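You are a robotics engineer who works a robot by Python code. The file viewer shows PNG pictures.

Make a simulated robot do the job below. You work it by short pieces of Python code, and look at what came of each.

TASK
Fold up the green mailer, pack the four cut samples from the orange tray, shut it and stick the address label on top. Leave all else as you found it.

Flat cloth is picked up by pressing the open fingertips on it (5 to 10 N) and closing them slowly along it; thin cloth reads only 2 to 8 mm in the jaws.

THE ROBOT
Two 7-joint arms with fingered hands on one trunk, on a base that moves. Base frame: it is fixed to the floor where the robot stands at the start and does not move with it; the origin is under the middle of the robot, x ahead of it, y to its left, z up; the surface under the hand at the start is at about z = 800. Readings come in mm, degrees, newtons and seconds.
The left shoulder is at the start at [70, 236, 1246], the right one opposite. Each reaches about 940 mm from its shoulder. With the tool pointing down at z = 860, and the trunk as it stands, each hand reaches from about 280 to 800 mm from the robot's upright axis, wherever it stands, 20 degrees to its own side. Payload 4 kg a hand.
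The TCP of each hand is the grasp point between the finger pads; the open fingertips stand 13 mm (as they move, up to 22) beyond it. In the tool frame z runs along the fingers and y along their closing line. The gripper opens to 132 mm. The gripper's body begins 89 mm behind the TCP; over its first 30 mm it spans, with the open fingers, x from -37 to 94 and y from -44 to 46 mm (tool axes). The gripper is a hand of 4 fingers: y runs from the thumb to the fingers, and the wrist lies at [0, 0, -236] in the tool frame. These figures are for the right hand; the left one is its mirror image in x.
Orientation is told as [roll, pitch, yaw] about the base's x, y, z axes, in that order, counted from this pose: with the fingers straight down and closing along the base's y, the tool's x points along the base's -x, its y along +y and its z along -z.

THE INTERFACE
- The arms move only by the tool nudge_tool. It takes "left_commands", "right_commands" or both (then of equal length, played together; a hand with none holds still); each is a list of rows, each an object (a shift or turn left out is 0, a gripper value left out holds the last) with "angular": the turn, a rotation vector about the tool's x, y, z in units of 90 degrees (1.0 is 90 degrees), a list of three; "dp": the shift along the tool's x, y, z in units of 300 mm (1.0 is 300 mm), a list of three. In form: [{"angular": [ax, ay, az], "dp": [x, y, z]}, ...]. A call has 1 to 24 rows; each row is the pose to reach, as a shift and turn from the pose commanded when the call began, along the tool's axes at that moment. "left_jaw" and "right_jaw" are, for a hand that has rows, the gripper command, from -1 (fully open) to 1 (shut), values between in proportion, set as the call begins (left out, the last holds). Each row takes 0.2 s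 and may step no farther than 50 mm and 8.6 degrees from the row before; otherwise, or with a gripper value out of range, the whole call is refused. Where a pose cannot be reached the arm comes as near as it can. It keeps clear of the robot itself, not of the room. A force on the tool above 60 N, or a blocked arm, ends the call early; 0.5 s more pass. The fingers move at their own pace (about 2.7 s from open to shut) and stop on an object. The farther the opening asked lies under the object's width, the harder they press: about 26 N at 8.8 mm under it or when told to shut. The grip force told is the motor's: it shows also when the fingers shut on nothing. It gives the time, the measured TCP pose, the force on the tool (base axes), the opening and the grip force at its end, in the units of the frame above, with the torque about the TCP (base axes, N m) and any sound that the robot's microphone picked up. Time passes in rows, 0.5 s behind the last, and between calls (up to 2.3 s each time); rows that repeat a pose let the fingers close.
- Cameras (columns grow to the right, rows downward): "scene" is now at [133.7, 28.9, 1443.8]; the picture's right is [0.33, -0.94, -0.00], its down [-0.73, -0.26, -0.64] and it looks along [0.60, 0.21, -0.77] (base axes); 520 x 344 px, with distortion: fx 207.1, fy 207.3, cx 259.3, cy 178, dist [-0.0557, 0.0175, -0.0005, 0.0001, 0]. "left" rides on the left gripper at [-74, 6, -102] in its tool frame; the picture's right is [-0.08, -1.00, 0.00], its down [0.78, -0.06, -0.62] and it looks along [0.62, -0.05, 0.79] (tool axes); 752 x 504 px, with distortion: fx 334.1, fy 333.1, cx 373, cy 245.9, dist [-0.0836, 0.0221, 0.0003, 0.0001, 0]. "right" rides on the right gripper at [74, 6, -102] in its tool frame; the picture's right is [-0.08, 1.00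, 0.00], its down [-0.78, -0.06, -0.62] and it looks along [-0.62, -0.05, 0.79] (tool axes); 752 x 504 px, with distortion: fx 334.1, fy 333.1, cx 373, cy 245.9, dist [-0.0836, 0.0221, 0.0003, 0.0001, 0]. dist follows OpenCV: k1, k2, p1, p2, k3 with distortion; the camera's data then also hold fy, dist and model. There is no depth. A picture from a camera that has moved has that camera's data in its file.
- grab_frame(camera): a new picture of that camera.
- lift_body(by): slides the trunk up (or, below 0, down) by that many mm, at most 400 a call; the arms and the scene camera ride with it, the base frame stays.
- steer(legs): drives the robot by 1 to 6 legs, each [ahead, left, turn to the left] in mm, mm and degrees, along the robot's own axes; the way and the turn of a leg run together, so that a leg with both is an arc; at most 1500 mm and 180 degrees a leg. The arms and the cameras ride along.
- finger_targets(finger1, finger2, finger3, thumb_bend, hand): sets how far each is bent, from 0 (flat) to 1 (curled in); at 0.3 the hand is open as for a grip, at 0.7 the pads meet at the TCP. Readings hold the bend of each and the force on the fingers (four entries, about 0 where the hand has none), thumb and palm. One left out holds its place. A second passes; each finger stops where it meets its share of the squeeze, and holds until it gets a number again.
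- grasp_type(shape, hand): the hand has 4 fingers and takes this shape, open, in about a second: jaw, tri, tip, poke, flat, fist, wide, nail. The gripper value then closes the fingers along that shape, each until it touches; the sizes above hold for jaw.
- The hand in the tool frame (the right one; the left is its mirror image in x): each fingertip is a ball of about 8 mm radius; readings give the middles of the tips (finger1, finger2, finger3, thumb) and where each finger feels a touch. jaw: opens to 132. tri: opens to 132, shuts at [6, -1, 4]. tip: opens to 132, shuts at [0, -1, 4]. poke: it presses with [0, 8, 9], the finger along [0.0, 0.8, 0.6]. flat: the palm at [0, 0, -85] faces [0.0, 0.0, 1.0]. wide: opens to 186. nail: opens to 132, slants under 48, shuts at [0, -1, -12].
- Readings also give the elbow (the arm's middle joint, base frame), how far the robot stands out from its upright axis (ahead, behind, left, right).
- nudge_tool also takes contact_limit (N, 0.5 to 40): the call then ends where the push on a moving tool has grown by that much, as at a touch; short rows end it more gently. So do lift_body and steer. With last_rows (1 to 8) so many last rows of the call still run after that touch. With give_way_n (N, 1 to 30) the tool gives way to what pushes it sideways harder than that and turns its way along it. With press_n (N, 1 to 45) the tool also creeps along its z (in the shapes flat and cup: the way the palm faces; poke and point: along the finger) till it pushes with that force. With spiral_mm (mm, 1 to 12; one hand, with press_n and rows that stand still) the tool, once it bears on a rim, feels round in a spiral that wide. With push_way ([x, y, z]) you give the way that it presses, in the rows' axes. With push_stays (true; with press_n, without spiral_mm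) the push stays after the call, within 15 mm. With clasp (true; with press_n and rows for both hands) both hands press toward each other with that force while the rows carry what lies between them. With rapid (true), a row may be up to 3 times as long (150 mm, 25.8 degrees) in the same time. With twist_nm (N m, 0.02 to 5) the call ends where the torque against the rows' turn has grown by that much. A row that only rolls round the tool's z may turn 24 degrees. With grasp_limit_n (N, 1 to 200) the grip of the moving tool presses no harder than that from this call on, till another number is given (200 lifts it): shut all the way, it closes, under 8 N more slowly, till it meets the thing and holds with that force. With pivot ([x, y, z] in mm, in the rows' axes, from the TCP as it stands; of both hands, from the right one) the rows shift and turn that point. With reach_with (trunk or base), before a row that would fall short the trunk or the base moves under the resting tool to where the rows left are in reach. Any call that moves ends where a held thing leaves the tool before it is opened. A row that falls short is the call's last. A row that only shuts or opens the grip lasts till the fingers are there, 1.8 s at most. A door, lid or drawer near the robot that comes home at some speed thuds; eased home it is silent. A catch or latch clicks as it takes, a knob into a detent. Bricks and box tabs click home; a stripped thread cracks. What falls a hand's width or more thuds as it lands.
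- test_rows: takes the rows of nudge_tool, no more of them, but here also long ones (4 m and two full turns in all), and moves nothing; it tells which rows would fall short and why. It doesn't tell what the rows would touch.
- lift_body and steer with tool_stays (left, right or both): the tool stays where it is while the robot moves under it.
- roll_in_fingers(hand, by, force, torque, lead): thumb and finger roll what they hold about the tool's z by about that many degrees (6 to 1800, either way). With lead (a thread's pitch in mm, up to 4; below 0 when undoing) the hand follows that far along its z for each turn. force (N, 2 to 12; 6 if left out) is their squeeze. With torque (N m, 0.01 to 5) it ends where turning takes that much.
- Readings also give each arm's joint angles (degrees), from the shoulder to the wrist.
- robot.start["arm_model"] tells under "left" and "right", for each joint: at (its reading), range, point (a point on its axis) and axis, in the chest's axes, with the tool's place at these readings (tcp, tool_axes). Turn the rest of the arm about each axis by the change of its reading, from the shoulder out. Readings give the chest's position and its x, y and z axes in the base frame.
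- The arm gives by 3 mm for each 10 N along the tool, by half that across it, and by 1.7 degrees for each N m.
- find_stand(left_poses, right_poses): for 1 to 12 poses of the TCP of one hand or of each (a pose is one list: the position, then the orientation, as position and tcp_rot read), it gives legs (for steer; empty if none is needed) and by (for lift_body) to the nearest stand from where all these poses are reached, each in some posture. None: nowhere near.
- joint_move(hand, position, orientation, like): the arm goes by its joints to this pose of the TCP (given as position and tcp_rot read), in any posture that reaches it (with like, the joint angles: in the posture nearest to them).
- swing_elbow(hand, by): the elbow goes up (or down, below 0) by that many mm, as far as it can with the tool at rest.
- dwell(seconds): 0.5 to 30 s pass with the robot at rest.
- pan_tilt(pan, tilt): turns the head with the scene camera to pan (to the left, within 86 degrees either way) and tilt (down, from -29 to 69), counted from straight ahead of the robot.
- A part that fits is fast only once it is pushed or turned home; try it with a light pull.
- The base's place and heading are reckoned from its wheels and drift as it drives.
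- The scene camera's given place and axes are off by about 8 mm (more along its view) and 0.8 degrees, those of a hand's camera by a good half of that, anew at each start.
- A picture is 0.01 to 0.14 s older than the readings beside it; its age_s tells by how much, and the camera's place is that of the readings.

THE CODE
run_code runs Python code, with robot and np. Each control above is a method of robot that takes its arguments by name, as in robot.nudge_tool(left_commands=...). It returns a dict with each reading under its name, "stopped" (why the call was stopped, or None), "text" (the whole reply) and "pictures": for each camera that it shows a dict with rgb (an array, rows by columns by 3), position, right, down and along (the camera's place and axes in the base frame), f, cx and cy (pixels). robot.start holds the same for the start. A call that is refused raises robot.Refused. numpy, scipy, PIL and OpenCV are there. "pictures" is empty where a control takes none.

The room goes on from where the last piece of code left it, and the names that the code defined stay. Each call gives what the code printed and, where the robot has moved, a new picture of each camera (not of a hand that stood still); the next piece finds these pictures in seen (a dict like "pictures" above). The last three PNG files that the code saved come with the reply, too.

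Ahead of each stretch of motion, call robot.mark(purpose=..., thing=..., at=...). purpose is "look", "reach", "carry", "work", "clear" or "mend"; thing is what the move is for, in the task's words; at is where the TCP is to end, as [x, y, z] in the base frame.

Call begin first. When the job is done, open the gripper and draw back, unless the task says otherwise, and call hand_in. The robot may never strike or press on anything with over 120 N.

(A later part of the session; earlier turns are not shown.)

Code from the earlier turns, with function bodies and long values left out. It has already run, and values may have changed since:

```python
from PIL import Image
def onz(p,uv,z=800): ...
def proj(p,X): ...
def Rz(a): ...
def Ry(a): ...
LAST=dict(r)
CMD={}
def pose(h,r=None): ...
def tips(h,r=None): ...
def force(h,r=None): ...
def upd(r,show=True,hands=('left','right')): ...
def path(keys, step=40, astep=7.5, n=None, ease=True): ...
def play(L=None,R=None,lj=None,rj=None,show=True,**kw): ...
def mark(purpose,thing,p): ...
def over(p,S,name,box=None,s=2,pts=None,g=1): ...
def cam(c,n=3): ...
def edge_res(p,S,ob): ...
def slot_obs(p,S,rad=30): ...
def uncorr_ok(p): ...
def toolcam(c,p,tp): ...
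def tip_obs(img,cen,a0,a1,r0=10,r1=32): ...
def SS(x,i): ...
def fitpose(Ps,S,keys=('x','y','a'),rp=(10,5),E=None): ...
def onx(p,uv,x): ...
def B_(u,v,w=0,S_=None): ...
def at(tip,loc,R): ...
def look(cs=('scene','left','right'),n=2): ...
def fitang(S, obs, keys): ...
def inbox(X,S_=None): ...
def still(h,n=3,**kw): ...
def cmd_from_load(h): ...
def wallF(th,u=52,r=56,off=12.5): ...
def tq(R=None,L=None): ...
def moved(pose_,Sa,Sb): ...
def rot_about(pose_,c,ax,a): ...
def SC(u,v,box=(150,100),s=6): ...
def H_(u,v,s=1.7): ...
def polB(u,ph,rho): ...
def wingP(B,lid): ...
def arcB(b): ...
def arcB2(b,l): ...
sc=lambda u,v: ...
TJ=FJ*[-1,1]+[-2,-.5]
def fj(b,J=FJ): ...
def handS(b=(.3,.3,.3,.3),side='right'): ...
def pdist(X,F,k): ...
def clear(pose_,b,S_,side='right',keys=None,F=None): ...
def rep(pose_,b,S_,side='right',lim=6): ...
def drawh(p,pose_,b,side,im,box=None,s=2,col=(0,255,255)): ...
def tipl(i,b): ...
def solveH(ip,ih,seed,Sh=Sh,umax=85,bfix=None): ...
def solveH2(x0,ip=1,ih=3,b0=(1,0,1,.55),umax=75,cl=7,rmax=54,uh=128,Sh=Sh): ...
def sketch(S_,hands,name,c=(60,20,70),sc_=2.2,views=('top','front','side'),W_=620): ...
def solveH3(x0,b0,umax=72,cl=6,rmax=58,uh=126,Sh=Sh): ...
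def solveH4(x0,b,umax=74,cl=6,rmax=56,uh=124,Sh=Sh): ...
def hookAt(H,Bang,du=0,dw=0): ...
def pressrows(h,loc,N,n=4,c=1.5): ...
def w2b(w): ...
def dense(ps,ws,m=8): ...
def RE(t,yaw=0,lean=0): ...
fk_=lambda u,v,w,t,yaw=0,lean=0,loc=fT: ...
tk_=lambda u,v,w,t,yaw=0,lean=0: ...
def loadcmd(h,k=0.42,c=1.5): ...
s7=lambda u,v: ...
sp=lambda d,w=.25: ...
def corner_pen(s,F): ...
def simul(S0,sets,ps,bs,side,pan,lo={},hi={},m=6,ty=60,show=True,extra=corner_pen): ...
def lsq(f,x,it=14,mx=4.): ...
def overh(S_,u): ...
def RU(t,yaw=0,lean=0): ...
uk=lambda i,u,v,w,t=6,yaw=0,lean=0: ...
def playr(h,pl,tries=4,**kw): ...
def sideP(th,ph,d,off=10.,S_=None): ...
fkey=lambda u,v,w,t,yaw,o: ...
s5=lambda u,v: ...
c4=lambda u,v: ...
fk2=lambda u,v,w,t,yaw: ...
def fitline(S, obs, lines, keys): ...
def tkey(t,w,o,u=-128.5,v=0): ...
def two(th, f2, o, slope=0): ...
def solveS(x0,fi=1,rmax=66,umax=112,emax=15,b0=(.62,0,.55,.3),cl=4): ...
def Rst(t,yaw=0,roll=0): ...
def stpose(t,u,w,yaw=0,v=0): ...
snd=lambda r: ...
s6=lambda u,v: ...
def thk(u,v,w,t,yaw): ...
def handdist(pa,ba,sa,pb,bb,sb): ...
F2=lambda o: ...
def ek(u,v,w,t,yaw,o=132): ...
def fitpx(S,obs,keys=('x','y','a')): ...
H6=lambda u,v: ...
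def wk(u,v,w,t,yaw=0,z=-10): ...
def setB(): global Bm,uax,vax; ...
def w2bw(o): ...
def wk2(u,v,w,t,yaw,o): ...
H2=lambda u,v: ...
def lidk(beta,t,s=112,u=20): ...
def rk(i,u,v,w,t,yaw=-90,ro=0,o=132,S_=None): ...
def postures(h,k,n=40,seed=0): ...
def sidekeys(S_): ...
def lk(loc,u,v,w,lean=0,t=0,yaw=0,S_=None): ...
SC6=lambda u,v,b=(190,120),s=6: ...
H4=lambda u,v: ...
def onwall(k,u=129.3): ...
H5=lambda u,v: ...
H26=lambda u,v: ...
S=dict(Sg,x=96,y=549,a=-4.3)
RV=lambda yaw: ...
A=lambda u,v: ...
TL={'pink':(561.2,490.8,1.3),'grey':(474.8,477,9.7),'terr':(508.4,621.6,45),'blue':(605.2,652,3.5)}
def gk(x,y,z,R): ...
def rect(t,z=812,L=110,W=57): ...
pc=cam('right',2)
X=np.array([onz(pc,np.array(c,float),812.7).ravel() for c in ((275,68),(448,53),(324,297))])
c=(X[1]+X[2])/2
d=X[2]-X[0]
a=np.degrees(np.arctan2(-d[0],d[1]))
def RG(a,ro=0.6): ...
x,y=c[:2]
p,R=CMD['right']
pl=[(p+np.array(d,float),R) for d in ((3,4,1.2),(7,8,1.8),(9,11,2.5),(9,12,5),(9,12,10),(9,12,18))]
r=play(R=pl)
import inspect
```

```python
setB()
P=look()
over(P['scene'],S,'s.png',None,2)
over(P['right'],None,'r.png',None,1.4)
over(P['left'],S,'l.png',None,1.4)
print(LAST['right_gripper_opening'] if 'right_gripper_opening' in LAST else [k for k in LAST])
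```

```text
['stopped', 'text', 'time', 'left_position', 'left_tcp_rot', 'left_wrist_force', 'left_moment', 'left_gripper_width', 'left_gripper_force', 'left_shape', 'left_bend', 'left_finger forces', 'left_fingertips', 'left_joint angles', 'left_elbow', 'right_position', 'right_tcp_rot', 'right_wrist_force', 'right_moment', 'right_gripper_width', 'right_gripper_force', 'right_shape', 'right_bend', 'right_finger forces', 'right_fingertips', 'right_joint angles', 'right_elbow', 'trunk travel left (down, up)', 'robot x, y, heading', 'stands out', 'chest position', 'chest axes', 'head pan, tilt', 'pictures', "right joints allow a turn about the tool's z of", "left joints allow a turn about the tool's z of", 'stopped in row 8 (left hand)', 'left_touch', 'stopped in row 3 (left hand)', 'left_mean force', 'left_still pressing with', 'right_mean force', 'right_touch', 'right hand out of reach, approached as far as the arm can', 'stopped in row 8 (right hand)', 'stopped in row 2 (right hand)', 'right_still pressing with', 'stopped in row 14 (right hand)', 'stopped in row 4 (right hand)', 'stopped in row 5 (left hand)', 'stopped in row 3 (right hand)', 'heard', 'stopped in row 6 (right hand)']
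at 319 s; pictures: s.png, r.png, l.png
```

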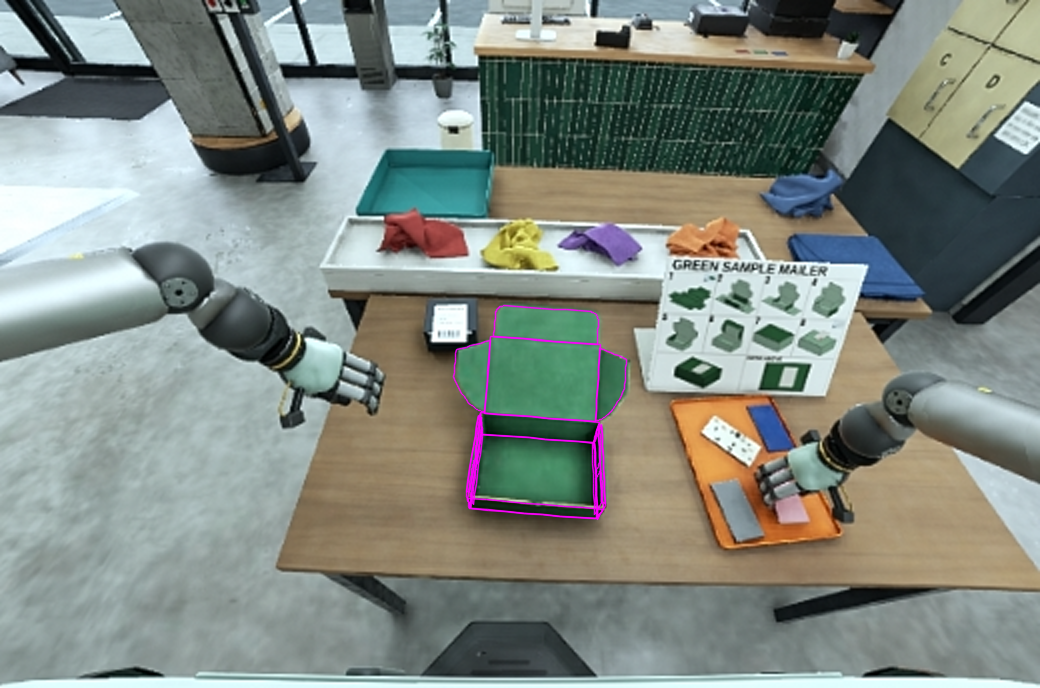

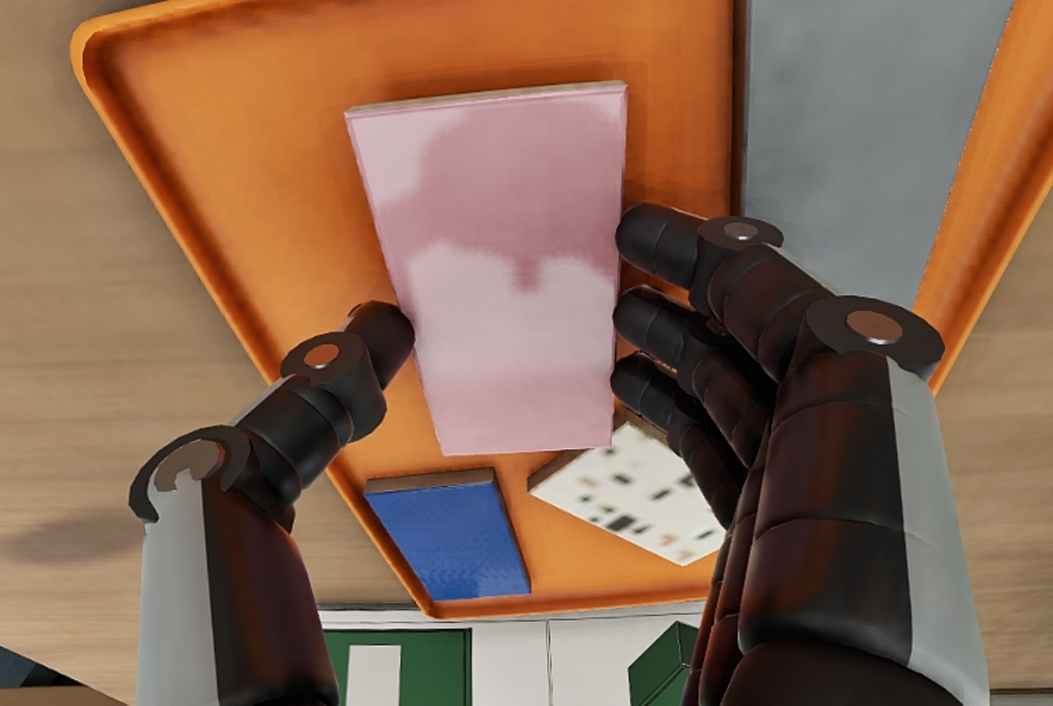

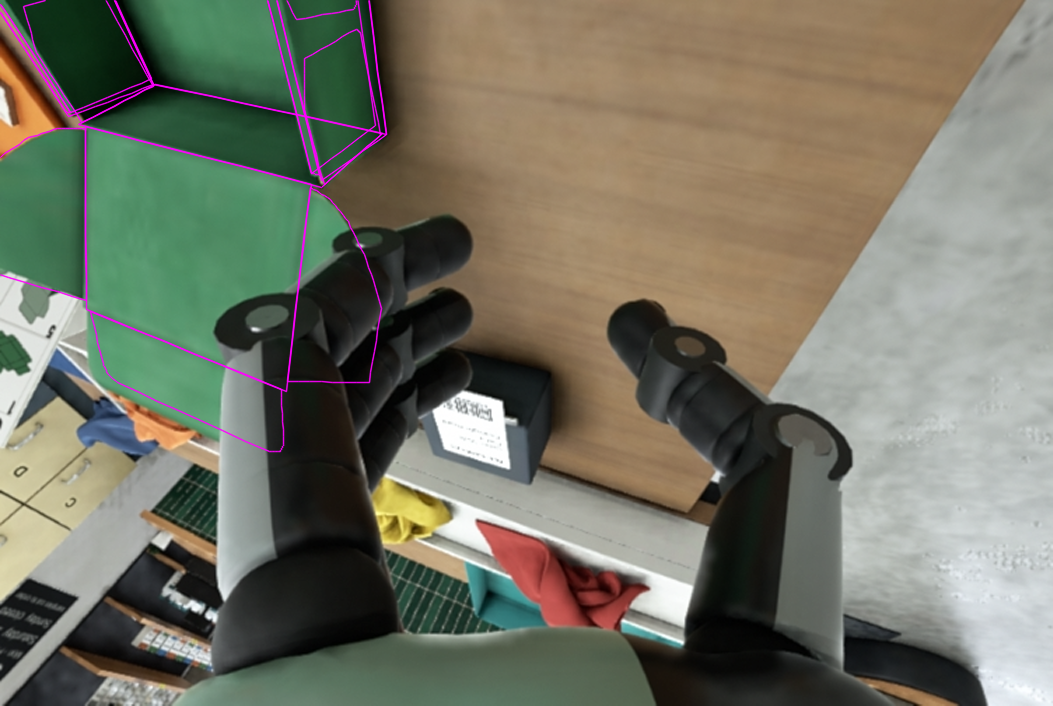

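```python
print(LAST['right_fingertips'],LAST['right_bend'],LAST['right_gripper_width'])
Rb=RG(S['a'])
for u in (-42,-40,42):
  for o in (53,68):
    k=(B_(u,0,818-803.5),Rb)
    print(u,o,rep(k,(w2bw(o),)*4,S,'right',lim=25))
p0=pose('right')
keys=[p0,(p0[0]+[-8,2,45],p0[1]),(np.array([480,520,925.]),RG(-1)),(B_(120,0,128),RG(-3.5)),(B_(-20,0,112),Rb),(B_(-42,0,70),Rb),(B_(-42,0,30),Rb)]
pl=path(keys,step=28)
print(len(pl),tq(R=pl))
for q in pl: print(inbox(q[0],S).round(),rep(q,(w2bw(53),)*4,S,'right',lim=20))
```

```text
[[22.7, 33.5, 5.3], [0.0, 33.6, 4.1], [-23.4, 34.7, 5.5], [-0.5, -36.8, 4.3]] [0.54, 0.54, 0.54, 0.54] 52.6
-42 53 base/f1T 1, base/f1d 7, base/f2T 1, base/f2d 7, base/f3T 1, base/f3d 7, base/thT 1, base/thd 6, eBL/f2d 20, eBL/f2m 13, eBL/f2p 18, eBL/f3d 19, eBL/f3m 11, eBL/f3p 16, eFL/f1d 19, eFL/f1m 11, eFL/f1p 16, eFL/f2d 20, eFL/f2m 13, eFL/f2p 18, L/f1d 22, L/f1m 14, L/f1p 18, L/f2d 22, L/f2m 14, L/f2p 18, L/f3d 22, L/f3m 14, L/f3p 18, Ls/f1m 13, Ls/f1p 12, Ls/f2m 13, Ls/f2p 12, Ls/f3m 13, Ls/f3p 12, Li/f1d 14, Li/f1m 6, Li/f1p 10, Li/f2d 14, Li/f2m 6, Li/f2p 10, Li/f3d 14, Li/f3m 6, Li/f3p 10, table/f1T 3, table/f1d 9, table/f2T 3, table/f2d 9, table/f3T 3, table/f3d 9, table/thT 3, table/thd 8
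-42 68 base/f1T 1, base/f1d 7, base/f2T 1, base/f2d 7, base/f3T 1, base/f3d 7, base/thT 1, base/thd 7, eBL/f2T 24, eBL/f2d 16, eBL/f2m 12, eBL/f2p 18, eBL/f3T 23, eBL/f3d 15, eBL/f3m 10, eBL/f3p 15, eFL/f1T 23, eFL/f1d 15, eFL/f1m 10, eFL/f1p 15, eFL/f2T 24, eFL/f2d 16, eFL/f2m 12, eFL/f2p 18, L/f1d 18, L/f1m 13, L/f1p 18, L/f2d 18, L/f2m 13, L/f2p 18, L/f3d 18, L/f3m 13, L/f3p 18, Ls/f1m 12, Ls/f1p 12, Ls/f2m 12, Ls/f2p 12, Ls/f3m 12, Ls/f3p 12, Li/f1T 18, Li/f1d 10, Li/f1m 5, Li/f1p 10, Li/f2T 18, Li/f2d 10, Li/f2m 5, Li/f2p 10, Li/f3T 18, Li/f3d 10, Li/f3m 5, Li/f3p 10, table/f1T 3, table/f1d 9, table/f2T 3, table/f2d 9, table/f3T 3, table/f3d 9, table/thT 3, table/thd 9
-40 53 base/f1T 1, base/f1d 7, base/f2T 1, base/f2d 7, base/f3T 1, base/f3d 7, base/thT 1, base/thd 6, eBL/f2d 22, eBL/f2m 15, eBL/f2p 20, eBL/f3d 21, eBL/f3m 13, eBL/f3p 18, eFL/f1d 21, eFL/f1m 13, eFL/f1p 18, eFL/f2d 22, eFL/f2m 15, eFL/f2p 20, L/f1d 24, L/f1m 16, L/f1p 20, L/f2d 24, L/f2m 16, L/f2p 20, L/f3d 24, L/f3m 16, L/f3p 20, Ls/f1m 14, Ls/f1p 14, Ls/f2m 14, Ls/f2p 14, Ls/f3m 14, Ls/f3p 14, Li/f1d 16, Li/f1m 8, Li/f1p 12, Li/f2d 16, Li/f2m 8, Li/f2p 12, Li/f3d 16, Li/f3m 8, Li/f3p 12, table/f1T 3, table/f1d 9, table/f2T 3, table/f2d 9, table/f3T 3, table/f3d 9, table/thT 3, table/thd 8
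-40 68 base/f1T 1, base/f1d 7, base/f2T 1, base/f2d 7, base/f3T 1, base/f3d 7, base/thT 1, base/thd 7, eBL/f2d 18, eBL/f2m 14, eBL/f2p 20, eBL/f3d 17, eBL/f3m 12, eBL/f3p 17, eFL/f1d 17, eFL/f1m 12, eFL/f1p 17, eFL/f2d 18, eFL/f2m 14, eFL/f2p 20, L/f1d 20, L/f1m 15, L/f1p 20, L/f2d 20, L/f2m 15, L/f2p 20, L/f3d 20, L/f3m 15, L/f3p 20, Ls/f1m 14, Ls/f1p 14, Ls/f2m 14, Ls/f2p 14, Ls/f3m 14, Ls/f3p 14, Li/f1T 20, Li/f1d 12, Li/f1m 7, Li/f1p 12, Li/f2T 20, Li/f2d 12, Li/f2m 7, Li/f2p 12, Li/f3T 20, Li/f3d 12, Li/f3m 7, Li/f3p 12, table/f1T 3, table/f1d 9, table/f2T 3, table/f2d 9, table/f3T 3, table/f3d 9, table/thT 3, table/thd 9
42 53 base/f1T 1, base/f1d 7, base/f2T 1, base/f2d 7, base/f3T 1, base/f3d 7, base/thT 1, base/thd 6, eBR/thd 17, eBR/thm 10, eBR/thp 15, eFR/thd 17, eFR/thm 10, eFR/thp 15, R/thd 20, R/thm 11, R/thp 15, Rs/thm 11, Rs/thp 9, Ri/thT 23, Ri/thd 12, Ri/thm 3, Ri/thp 7, table/f1T 3, table/f1d 9, table/f2T 3, table/f2d 9, table/f3T 3, table/f3d 9, table/thT 3, table/thd 8
42 68 base/f1T 1, base/f1d 7, base/f2T 1, base/f2d 7, base/f3T 1, base/f3d 7, base/thT 1, base/thd 7, eBR/thT 22, eBR/thd 13, eBR/thm 9, eBR/thp 15, eFR/thT 22, eFR/thd 13, eFR/thm 9, eFR/thp 15, R/thT 24, R/thd 16, R/thm 10, R/thp 15, Rs/thm 10, Rs/thp 9, Ri/thT 16, Ri/thd 8, Ri/thm 2, Ri/thp 7, table/f1T 3, table/f1d 9, table/f2T 3, table/f2d 9, table/f3T 3, table/f3d 9, table/thT 3, table/thd 9
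23 every row is in reach
[470. -11.  54.] 
[465. -10.  74.] 
[454.  -8.  90.] 
[432.  -5. 106.] 
[403.  -2. 118.] 
[376.   0. 122.] 
[349.   1. 123.] 
[319.   2. 125.] 
[289.   2. 126.] 
[257.   1. 127.] 
[225.   1. 127.] 
[192.   1. 128.] 
[160.   0. 128.] 
[129.   0. 128.] 
[ 97.   0. 128.] 
[ 64.   0. 126.] 
[ 31.   0. 123.] 
[  4.   0. 118.] 
[-17.   0. 113.] 
[-33.  -0.  98.] 
[-42.  -0.  72.] Ls/f1d 16, Ls/f1m 19, Ls/f2d 16, Ls/f2m 19, Ls/f3d 16, Ls/f3m 19, Li/f1d 16, Li/f1m 19, Li/f2d 16, Li/f2m 19, Li/f3d 16, Li/f3m 19
[-42.  -0.  51.] eBL/f2m 20, eBL/f3d 19, eBL/f3m 16, eFL/f1d 19, eFL/f1m 16, eFL/f2m 20, L/f1m 18, L/f2m 18, L/f3m 18, Ls/f1d 18, Ls/f1m 11, Ls/f2d 18, Ls/f2m 11, Ls/f3d 18, Ls/f3m 11, Li/f1d 14, Li/f1m 11, Li/f2d 14, Li/f2m 11, Li/f3d 14, Li/f3m 11
[-42.  -0.  30.] base/f1T 17, base/f2T 17, base/f3T 17, base/thT 17, eBL/f2d 20, eBL/f2m 15, eBL/f3d 19, eBL/f3m 12, eFL/f1d 19, eFL/f1m 12, eFL/f2d 20, eFL/f2m 15, L/f1m 14, L/f2m 14, L/f3m 14, Ls/f1m 7, Ls/f1p 13, Ls/f2m 7, Ls/f2p 13, Ls/f3m 7, Ls/f3p 13, Li/f1d 14, Li/f1m 6, Li/f1p 13, Li/f2d 14, Li/f2m 6, Li/f2p 13, Li/f3d 14, Li/f3m 6, Li/f3p 13, table/f1T 19, table/f2T 19, table/f3T 19, table/thT 19
at 319 s; pictures: scene
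```

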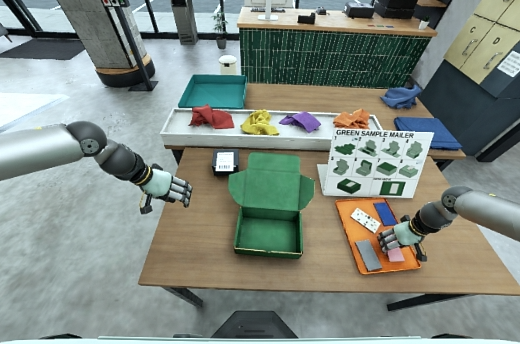

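```python
Rb=RG(S['a']+90)
for v in (-2,0,2):
  for o in (53,68):
    k=(B_(0,v,818-803.5),Rb)
    print(v,o,rep(k,(w2bw(o),)*4,S,'right',lim=13))
p0=pose('right')
keys=[p0,(p0[0]+[-8,2,45],p0[1]),(np.array([480,520,922.]),RG(12)),(B_(120,0,126),RG(70)),(B_(18,0,112),Rb),(B_(0,0,75),Rb),(B_(0,0,26),Rb)]
pl=path(keys,step=28)
print(len(pl),tq(R=pl))
for q in pl[-9:]: print(inbox(q[0],S).round(),rep(q,(w2bw(53),)*4,S,'right',lim=14))
```

```text
-2 53 base/f1T 1, base/f1d 7, base/f2T 1, base/f2d 7, base/f3T 1, base/f3d 7, base/thT 1, base/thd 6, table/f1T 3, table/f1d 9, table/f2T 3, table/f2d 9, table/f3T 3, table/f3d 9, table/thT 3, table/thd 8
-2 68 base/f1T 1, base/f1d 7, base/f2T 1, base/f2d 7, base/f3T 1, base/f3d 7, base/thT 1, base/thd 7, table/f1T 3, table/f1d 9, table/f2T 3, table/f2d 9, table/f3T 3, table/f3d 9, table/thT 3, table/thd 9
0 53 base/f1T 1, base/f1d 7, base/f2T 1, base/f2d 7, base/f3T 1, base/f3d 7, base/thT 1, base/thd 6, table/f1T 3, table/f1d 9, table/f2T 3, table/f2d 9, table/f3T 3, table/f3d 9, table/thT 3, table/thd 8
0 68 base/f1T 1, base/f1d 7, base/f2T 1, base/f2d 7, base/f3T 1, base/f3d 7, base/thT 1, base/thd 7, table/f1T 3, table/f1d 9, table/f2T 3, table/f2d 9, table/f3T 3, table/f3d 9, table/thT 3, table/thd 9
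2 53 base/f1T 1, base/f1d 7, base/f2T 1, base/f2d 7, base/f3T 1, base/f3d 7, base/thT 1, base/thd 6, table/f1T 3, table/f1d 9, table/f2T 3, table/f2d 9, table/f3T 3, table/f3d 9, table/thT 3, table/thd 8
2 68 base/f1T 1, base/f1d 7, base/f2T 1, base/f2d 7, base/f3T 1, base/f3d 7, base/thT 1, base/thd 7, table/f1T 3, table/f1d 9, table/f2T 3, table/f2d 9, table/f3T 3, table/f3d 9, table/thT 3, table/thd 9
22 every row is in reach
[132.   0. 126.] 
[101.   0. 126.] 
[ 68.   0. 123.] 
[ 39.   0. 118.] 
[ 19.   0. 112.] 
[ 4.  0. 93.] 
[ 0.  0. 68.] 
[ 0.  0. 47.] 
[ 0.  0. 26.] base/f1T 13, base/f2T 13, base/f3T 13, base/thT 13
at 319 s; pictures: scene
```

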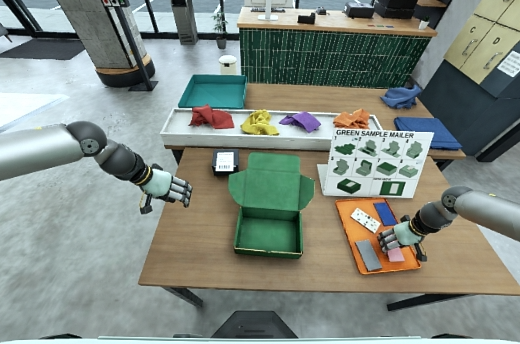

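```python
CMD['right']=pose('right') if np.linalg.norm(CMD['right'][0]-pose('right')[0])>3 else CMD['right']
print(CMD['right'][0])
keys=[CMD['right'],(p0[0]+[-8,2,45],p0[1]),(np.array([480,520,922.]),RG(12)),(B_(120,0,126),RG(70)),(B_(18,0,112),Rb),(B_(0,0,75),Rb),(B_(0,0,26),Rb)]
pl=path(keys,step=28)
mark('carry','pink cut sample',B_(0,0,15))
r=play(R=pl)
print(r['stopped'],r.get('heard'),r['right_gripper_width'],force('right'))
```

```text
[567.2 502.6 834.6]
t 319.6 stopped: stopped in row 3 (right hand): the held thing left the tool; the commanded pose is now the measured one
   right joints allow a turn about the tool's z of [160.0, -190.0]
   stopped in row 3 (right hand) the held thing left the tool; the commanded pose is now the measured one
  left [-203.1  592.2 1004.3] z [ 34.  14. -93.] y [94. -8. 33.] F [ 0.2  0.5 -0.1] M [ 1.  2. -3.] w 40.5 g 0.1 ff [0.1, 0.1, 0.0, 0.0, 0.0, 0.0] q [  91.   64. -107.  110.  -55.    3.   42.]
  right [561.1 505.8 867.1] z [  -1.   -1. -100.] y [-100.   -1.    1.] F [ 0.5 -0.1  0.2] M [-2.  2.  0.] w 29.9 g 0.1 ff [0.0, 0.1, 0.0, 0.0, 0.0, 0.0] q [ 58.  75. -88.  90. -62.  -7.  12.]
stopped in row 3 (right hand): the held thing left the tool; the commanded pose is now the measured one None 29.9 [ 0.5 -0.1  0.2]
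at 320 s; pictures: scene, right
```

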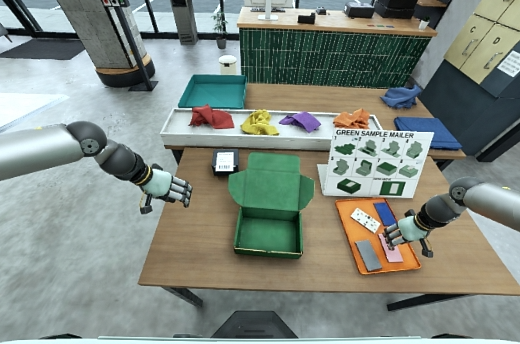

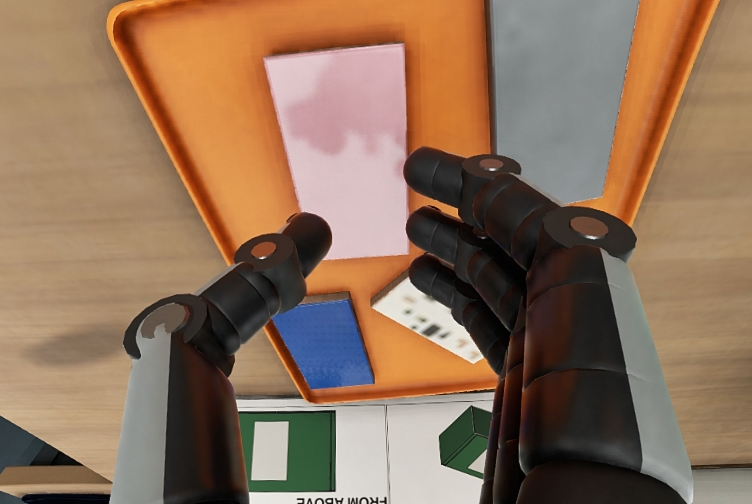

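```python
Pheld=P['right']
Pn=look(('right','scene'))
for b in np.arange(0.1,0.95,0.05):
    J=np.array(fj(b));d=J[3]-J[2]
    T=np.array(fj(b,TJ));e=T[3]-T[2]
    print(round(b,2),J[3].round(1),'slant',round(np.degrees(np.arctan2(-d[0],d[1]))),'| th',T[3].round(1),round(np.degrees(np.arctan2(e[0],e[1]))))
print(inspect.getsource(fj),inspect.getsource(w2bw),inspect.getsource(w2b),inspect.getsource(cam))
over(Pheld,None,'a.png',(220,30,520,350),4,g=0.7)
over(Pn['right'],None,'b.png',(230,20,530,400),3.4,g=0.7)
print(LAST['right_fingertips'],LAST['right_bend'])
```

```text
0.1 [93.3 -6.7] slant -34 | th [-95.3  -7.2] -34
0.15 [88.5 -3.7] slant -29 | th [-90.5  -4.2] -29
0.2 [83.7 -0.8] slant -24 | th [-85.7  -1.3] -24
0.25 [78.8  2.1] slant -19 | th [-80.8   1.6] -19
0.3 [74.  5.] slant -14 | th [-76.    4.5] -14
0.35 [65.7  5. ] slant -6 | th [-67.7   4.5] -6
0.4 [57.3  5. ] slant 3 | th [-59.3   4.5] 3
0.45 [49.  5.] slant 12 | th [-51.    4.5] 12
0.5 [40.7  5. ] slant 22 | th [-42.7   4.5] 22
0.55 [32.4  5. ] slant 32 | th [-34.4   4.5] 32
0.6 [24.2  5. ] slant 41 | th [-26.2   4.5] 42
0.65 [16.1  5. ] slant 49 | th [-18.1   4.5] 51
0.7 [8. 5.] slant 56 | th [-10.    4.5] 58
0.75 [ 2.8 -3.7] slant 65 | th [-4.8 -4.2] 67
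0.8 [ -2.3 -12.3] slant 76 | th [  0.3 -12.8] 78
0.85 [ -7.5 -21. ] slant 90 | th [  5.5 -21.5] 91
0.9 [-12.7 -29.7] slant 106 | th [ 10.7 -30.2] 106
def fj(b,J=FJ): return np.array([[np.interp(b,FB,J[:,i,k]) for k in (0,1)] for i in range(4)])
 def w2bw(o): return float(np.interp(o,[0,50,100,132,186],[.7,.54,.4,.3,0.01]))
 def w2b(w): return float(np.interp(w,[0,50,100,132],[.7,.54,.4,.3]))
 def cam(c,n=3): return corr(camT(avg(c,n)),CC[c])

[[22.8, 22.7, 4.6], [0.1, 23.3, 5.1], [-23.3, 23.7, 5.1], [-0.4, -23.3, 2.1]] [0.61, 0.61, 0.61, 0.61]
at 321 s; pictures: a.png, b.png
```

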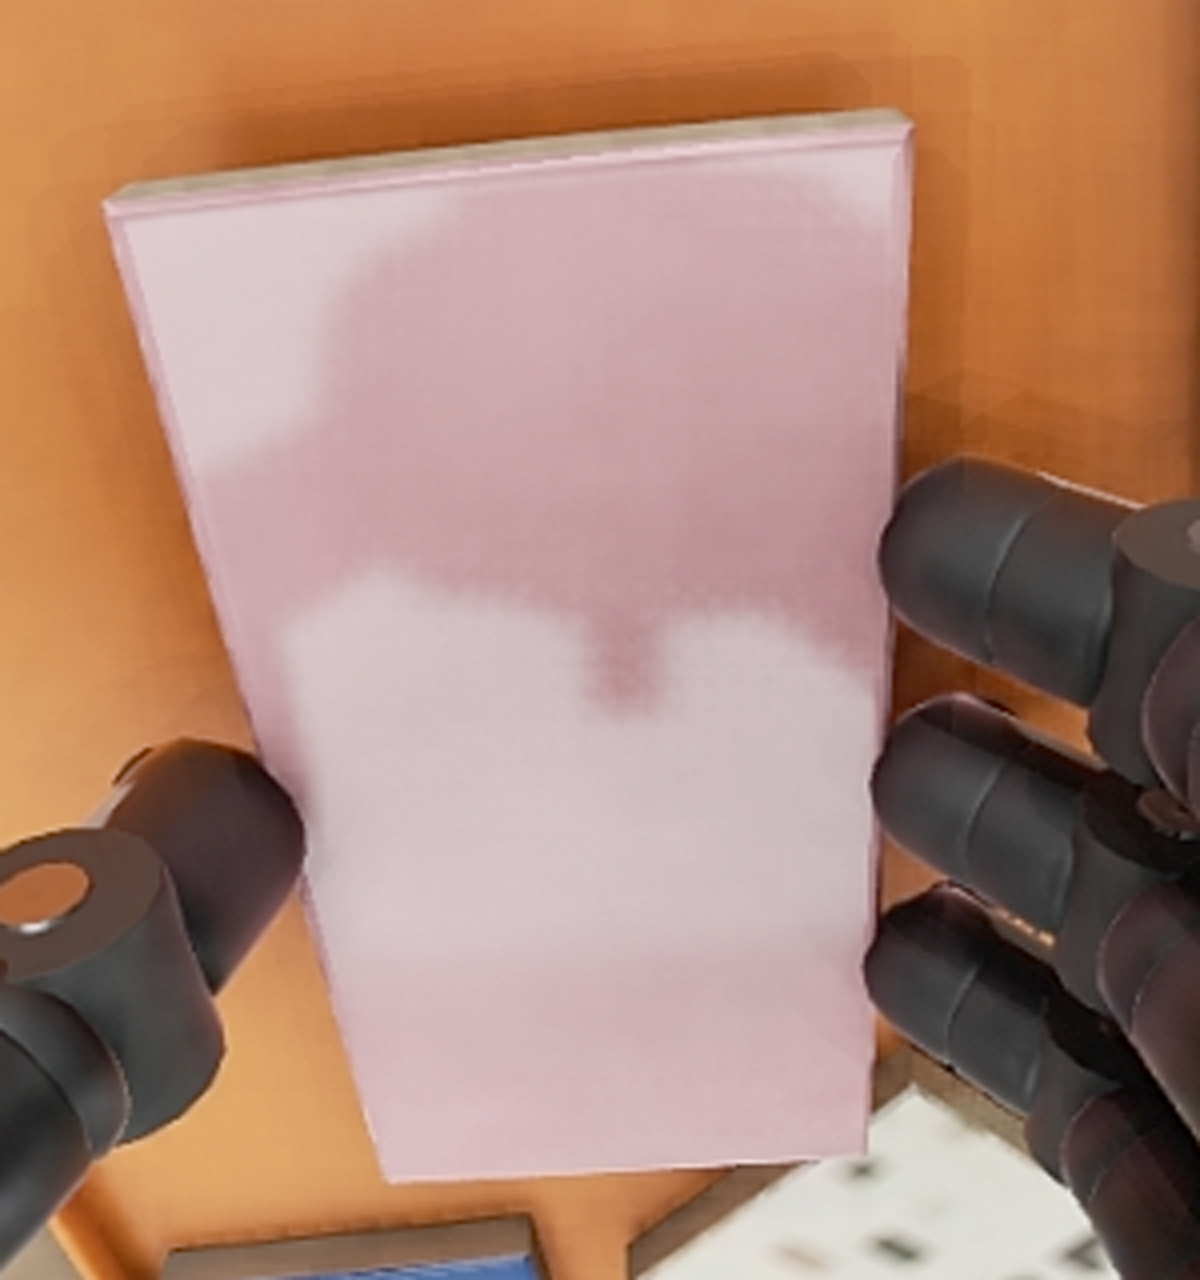

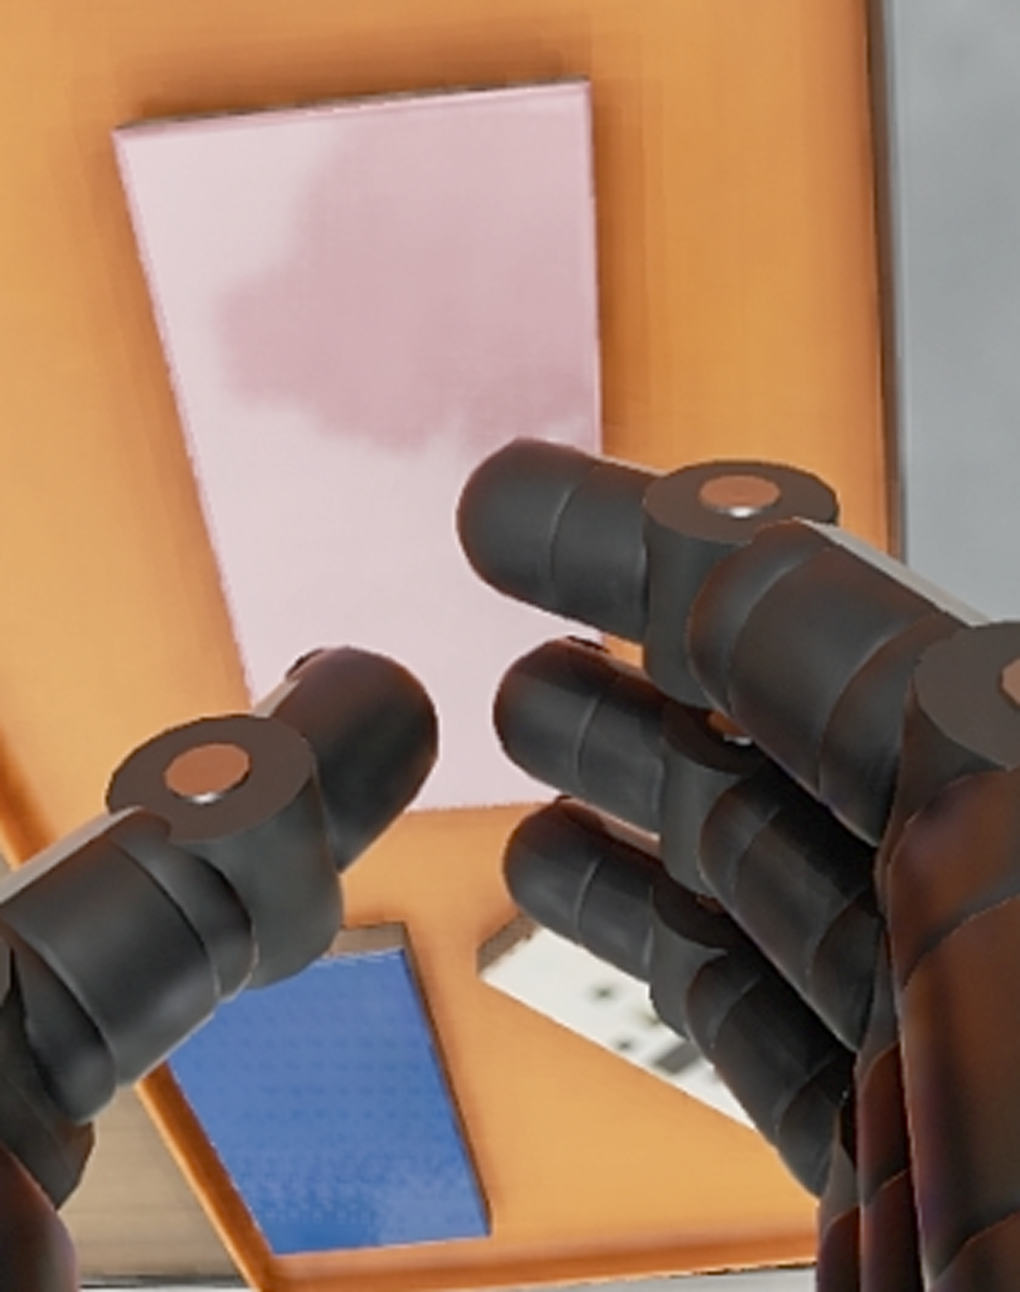

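```python
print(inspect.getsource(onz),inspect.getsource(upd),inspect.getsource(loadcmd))
p=Pn['right']
C=lambda u,v:(230+(u+.5)/3.4-.5,20+(v+.5)/3.4-.5)
for z in (810.5,811.5,812.5):
    c=[onz(p,C(*q),z) for q in [(113,130),(590,82),(601,430),(247,700),(420,812),(540,803)]]
    c=np.array(c).reshape(-1,3);print(z,c[:,:2].round(1).tolist(),'w',np.linalg.norm(c[0]-c[1]).round(1))
# thickness: blue corner, terrazzo corner
for nm,t,b in (('blue',(411,951),(404,923)),('terr',(478,975),(478,948))):
    X=np.ravel(onz(p,C(*t),811.5))
    print(nm,X.round(1),[(d,((np.ravel(proj(p,np.array([X-[0,0,d]])))-[230,20]+.5)*3.4-.5).round().tolist()) for d in (6,7,8,9,10)],b)
```

```text
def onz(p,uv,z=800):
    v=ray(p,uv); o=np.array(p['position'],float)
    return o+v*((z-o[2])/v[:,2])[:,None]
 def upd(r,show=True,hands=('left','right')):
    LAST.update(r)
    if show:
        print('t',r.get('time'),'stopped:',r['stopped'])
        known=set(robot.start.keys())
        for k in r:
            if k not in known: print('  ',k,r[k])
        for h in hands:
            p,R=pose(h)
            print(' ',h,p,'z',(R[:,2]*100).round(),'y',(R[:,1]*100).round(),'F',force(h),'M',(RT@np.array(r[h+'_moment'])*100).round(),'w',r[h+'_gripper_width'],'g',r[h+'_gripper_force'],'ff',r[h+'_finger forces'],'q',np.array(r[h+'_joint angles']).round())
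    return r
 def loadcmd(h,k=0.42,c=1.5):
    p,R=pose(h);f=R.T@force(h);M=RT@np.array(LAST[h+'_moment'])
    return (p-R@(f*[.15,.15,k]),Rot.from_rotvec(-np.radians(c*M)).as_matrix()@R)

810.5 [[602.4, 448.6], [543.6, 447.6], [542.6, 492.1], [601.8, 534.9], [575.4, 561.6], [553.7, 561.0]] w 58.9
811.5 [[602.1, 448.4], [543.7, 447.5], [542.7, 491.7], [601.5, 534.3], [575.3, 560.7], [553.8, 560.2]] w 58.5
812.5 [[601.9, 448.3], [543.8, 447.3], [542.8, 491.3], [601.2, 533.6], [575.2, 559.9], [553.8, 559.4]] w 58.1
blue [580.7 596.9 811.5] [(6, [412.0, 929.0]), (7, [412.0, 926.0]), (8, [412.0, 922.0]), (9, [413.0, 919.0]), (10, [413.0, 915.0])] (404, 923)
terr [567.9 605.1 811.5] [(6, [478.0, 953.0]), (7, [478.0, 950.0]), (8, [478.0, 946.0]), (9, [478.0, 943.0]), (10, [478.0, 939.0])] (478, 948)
at 321 s; pictures: none, as the robot has not moved
```

```python
TL['pink']=(572.3,503.3,0.9)
x,y,a=TL['pink'];R=RG(a)
CMD['right']=pose('right')
k=gk(x,y,811.3,R)
mark('mend','pink cut sample',k[0])
pl=path([CMD['right'],gk(x,y,850,R),gk(x,y,832,R)],n=6)+[gk(x,y,z,R) for z in (824,818,814,812,811.3,811.3,811.3)]
r=play(R=pl,rj=1-2*68/186)
print(r.get('right_mean force'),tips('right').round(1),r['right_fingertips'])
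Pa=cam('right',1);over(Pa,None,'a.png',(200,0,560,340),3,g=0.7)
```

```text
t 323.4 stopped: None
   left_mean force [0.14, 0.29, 0.33]
   right_mean force [-0.61, 0.12, 1.61]
   right_touch [[23.8, 43.5, 15.0], None, None, [2.6, -48.8, 13.8]]
   right joints allow a turn about the tool's z of [170.0, -190.0]
  left [-203.7  591.8 1004.4] z [ 33.  14. -93.] y [94. -7. 33.] F [-0.2 -0.1  0. ] M [ 3. -2.  3.] w 40.5 g 0.1 ff [0.1, 0.0, 0.0, 0.1, 0.1, 0.0] q [  91.   64. -107.  110.  -55.    3.   42.]
  right [572.5 501.3 818.2] z [  -1.    0. -100.] y [-100.   -1.    1.] F [-0.8  0.2  1.6] M [-2.  3. -1.] w 67.7 g 0.0 ff [0.9, 0.1, 0.2, 0.0, 0.8, 0.1] q [ 53.  71. -89.  82. -54.  -6.   8.]
[-0.61, 0.12, 1.61] [[531.2 478.1 813.3]
 [530.7 500.7 813.6]
 [530.2 524.  812.8]
 [616.9 502.2 812.9]] [[22.7, 41.6, 5.3], [0.1, 41.8, 5.1], [-23.2, 42.0, 6.0], [-0.4, -44.4, 4.8]]
at 323 s; pictures: scene, right, a.png
```

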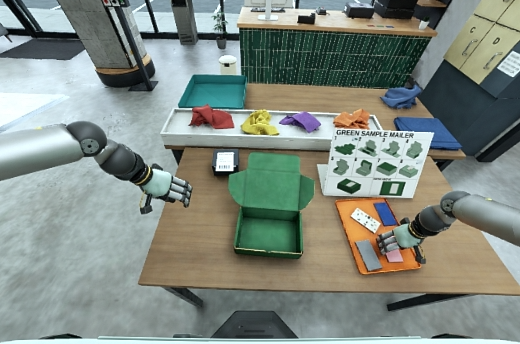

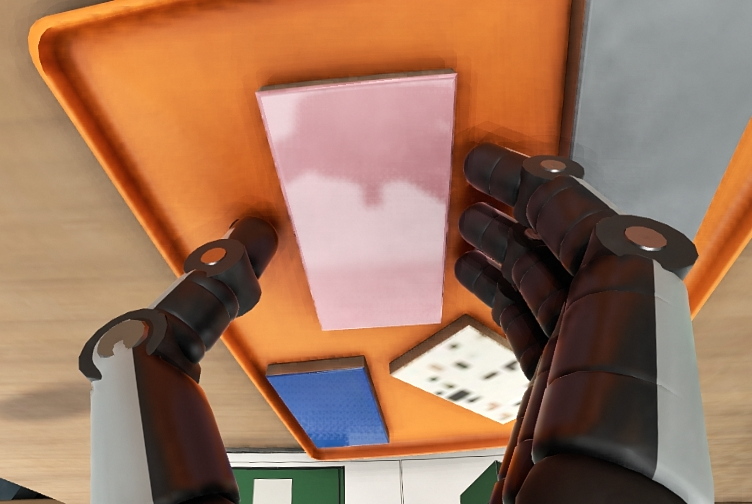

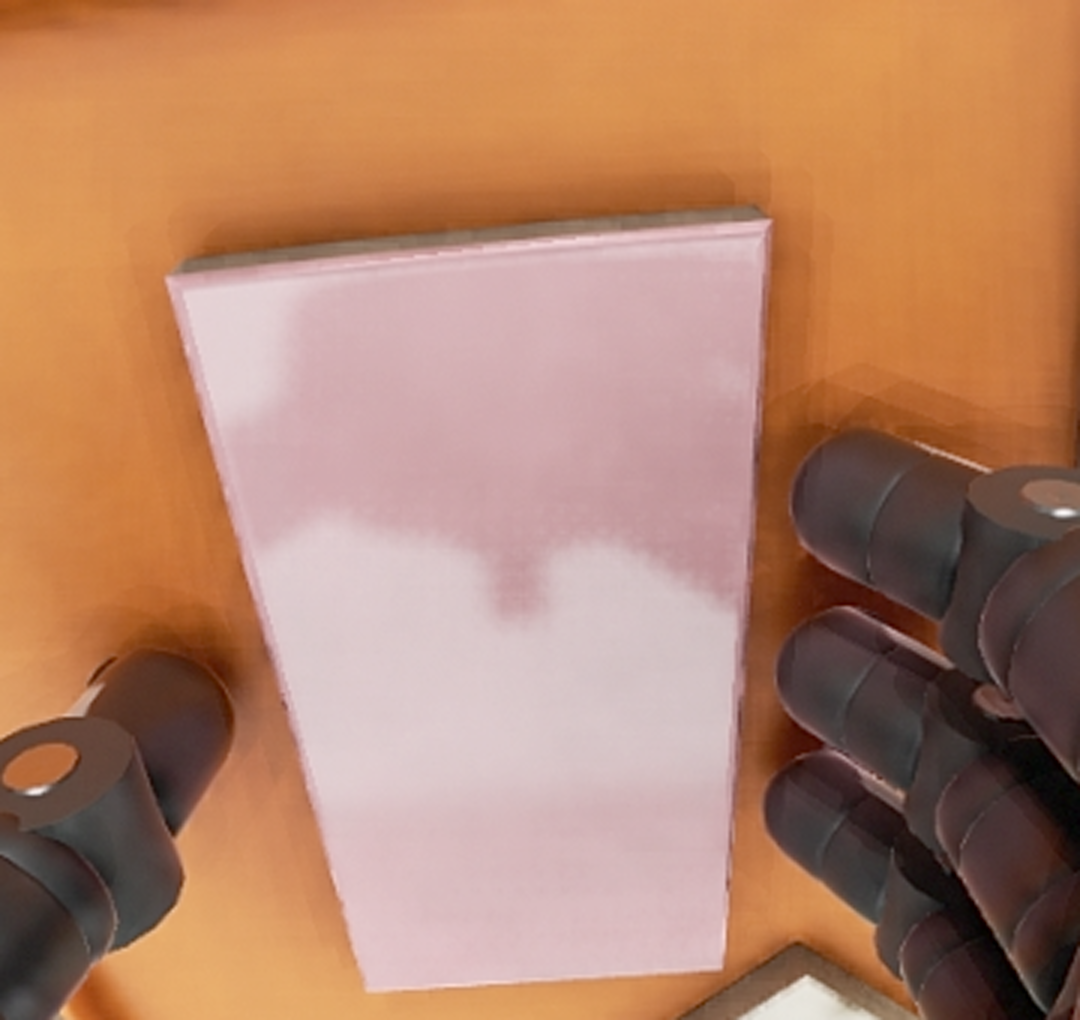

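```python
def lg(r,n=''):
    t=np.array(r['right_fingertips'])
    print(n,'t',r['time'],r['stopped'],'w',r['right_gripper_width'],'g',r['right_gripper_force'],'ff',r['right_finger forces'],'F',force('right',r),'z',pose('right',r)[0][2].round(1),'touch',r.get('right_touch'),'tips',t[:,1:].tolist())
Z=[{'dp':[0,0,0]}]
mark('work','pink cut sample',pose('right')[0])
r=robot.nudge_tool(right_commands=Z*3,press_n=3.5);upd(r,False);lg(r,'press')
r=robot.nudge_tool(right_commands=Z*3,press_n=3.5,right_jaw=1,grasp_limit_n=5);upd(r,False);lg(r,'shut')
Pb=cam('right',1)
if r['right_gripper_force']>3:
    mark('carry','pink cut sample',pose('right')[0]+[0,0,14])
    r=robot.nudge_tool(right_commands=[{'dp':[0,0,-d/300]} for d in (3,8,15)]);upd(r,False);lg(r,'lift')
    Pc=cam('right',1)
```

```text
press t 324.3 None w 67.9 g 0.1 ff [1.7, 0.2, 0.8, 0.0, 1.3, 0.0] F [0.9 0.1 4.3] z 818.1 touch [[25.3, 42.9, 14.1], None, [-21.7, 42.8, 14.7], [2.4, -48.4, 13.6]] tips [[41.6, 5.3], [41.8, 5.1], [42.0, 6.0], [-44.4, 4.8]]
shut t 325.4 None w 54.6 g 4.6 ff [1.5, 1.8, 1.4, 0.0, 4.7, 0.1] F [ 0.2 -0.6  5.6] z 818.1 touch [[24.4, 30.5, 11.0], [0.8, 31.5, 11.3], [-21.8, 31.1, 10.9], [0.4, -36.7, 9.7]] tips [[34.3, 4.8], [34.0, 5.0], [33.5, 5.6], [-38.6, 4.3]]
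lift t 326.5 None w 49.9 g 5.7 ff [0.0, 0.1, 0.1, 0.0, 0.1, 0.1] F [-0.6  0.4  0.7] z 832.1 touch None tips [[32.0, 5.2], [32.2, 5.3], [31.4, 5.4], [-33.9, 2.8]]
at 327 s; pictures: scene, right
```

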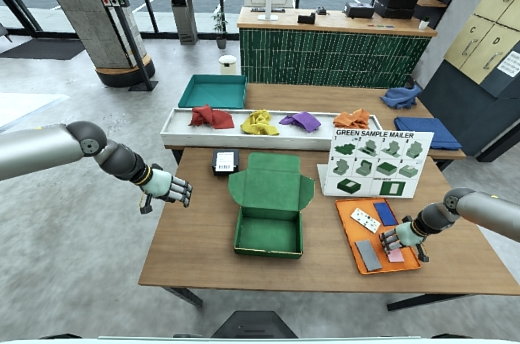

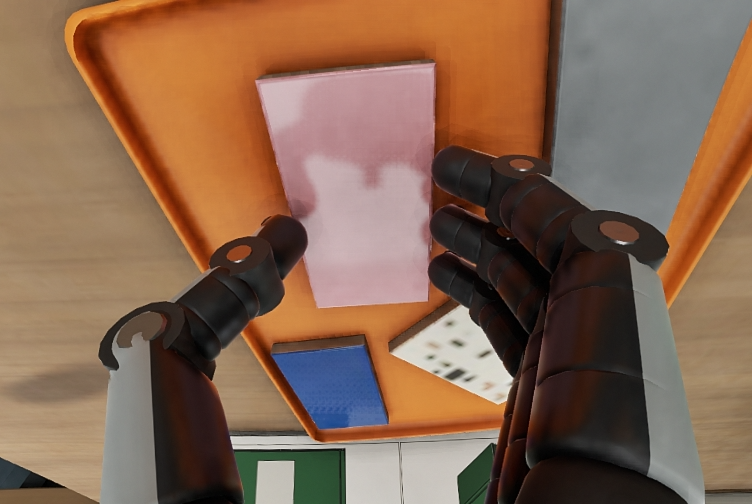

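```python
a=over(Pb,None,None,(235,130,515,330),5,g=0.6)
Image.fromarray(a).save('a.png')
Pd=cam('right',4)
over(Pd,None,'b.png',(240,290,560,450),4.5,g=0.6)
over(Pa,None,'c.png',(235,50,475,120),6,g=0.6)
```

```text
at 328 s; pictures: a.png, b.png, c.png
```

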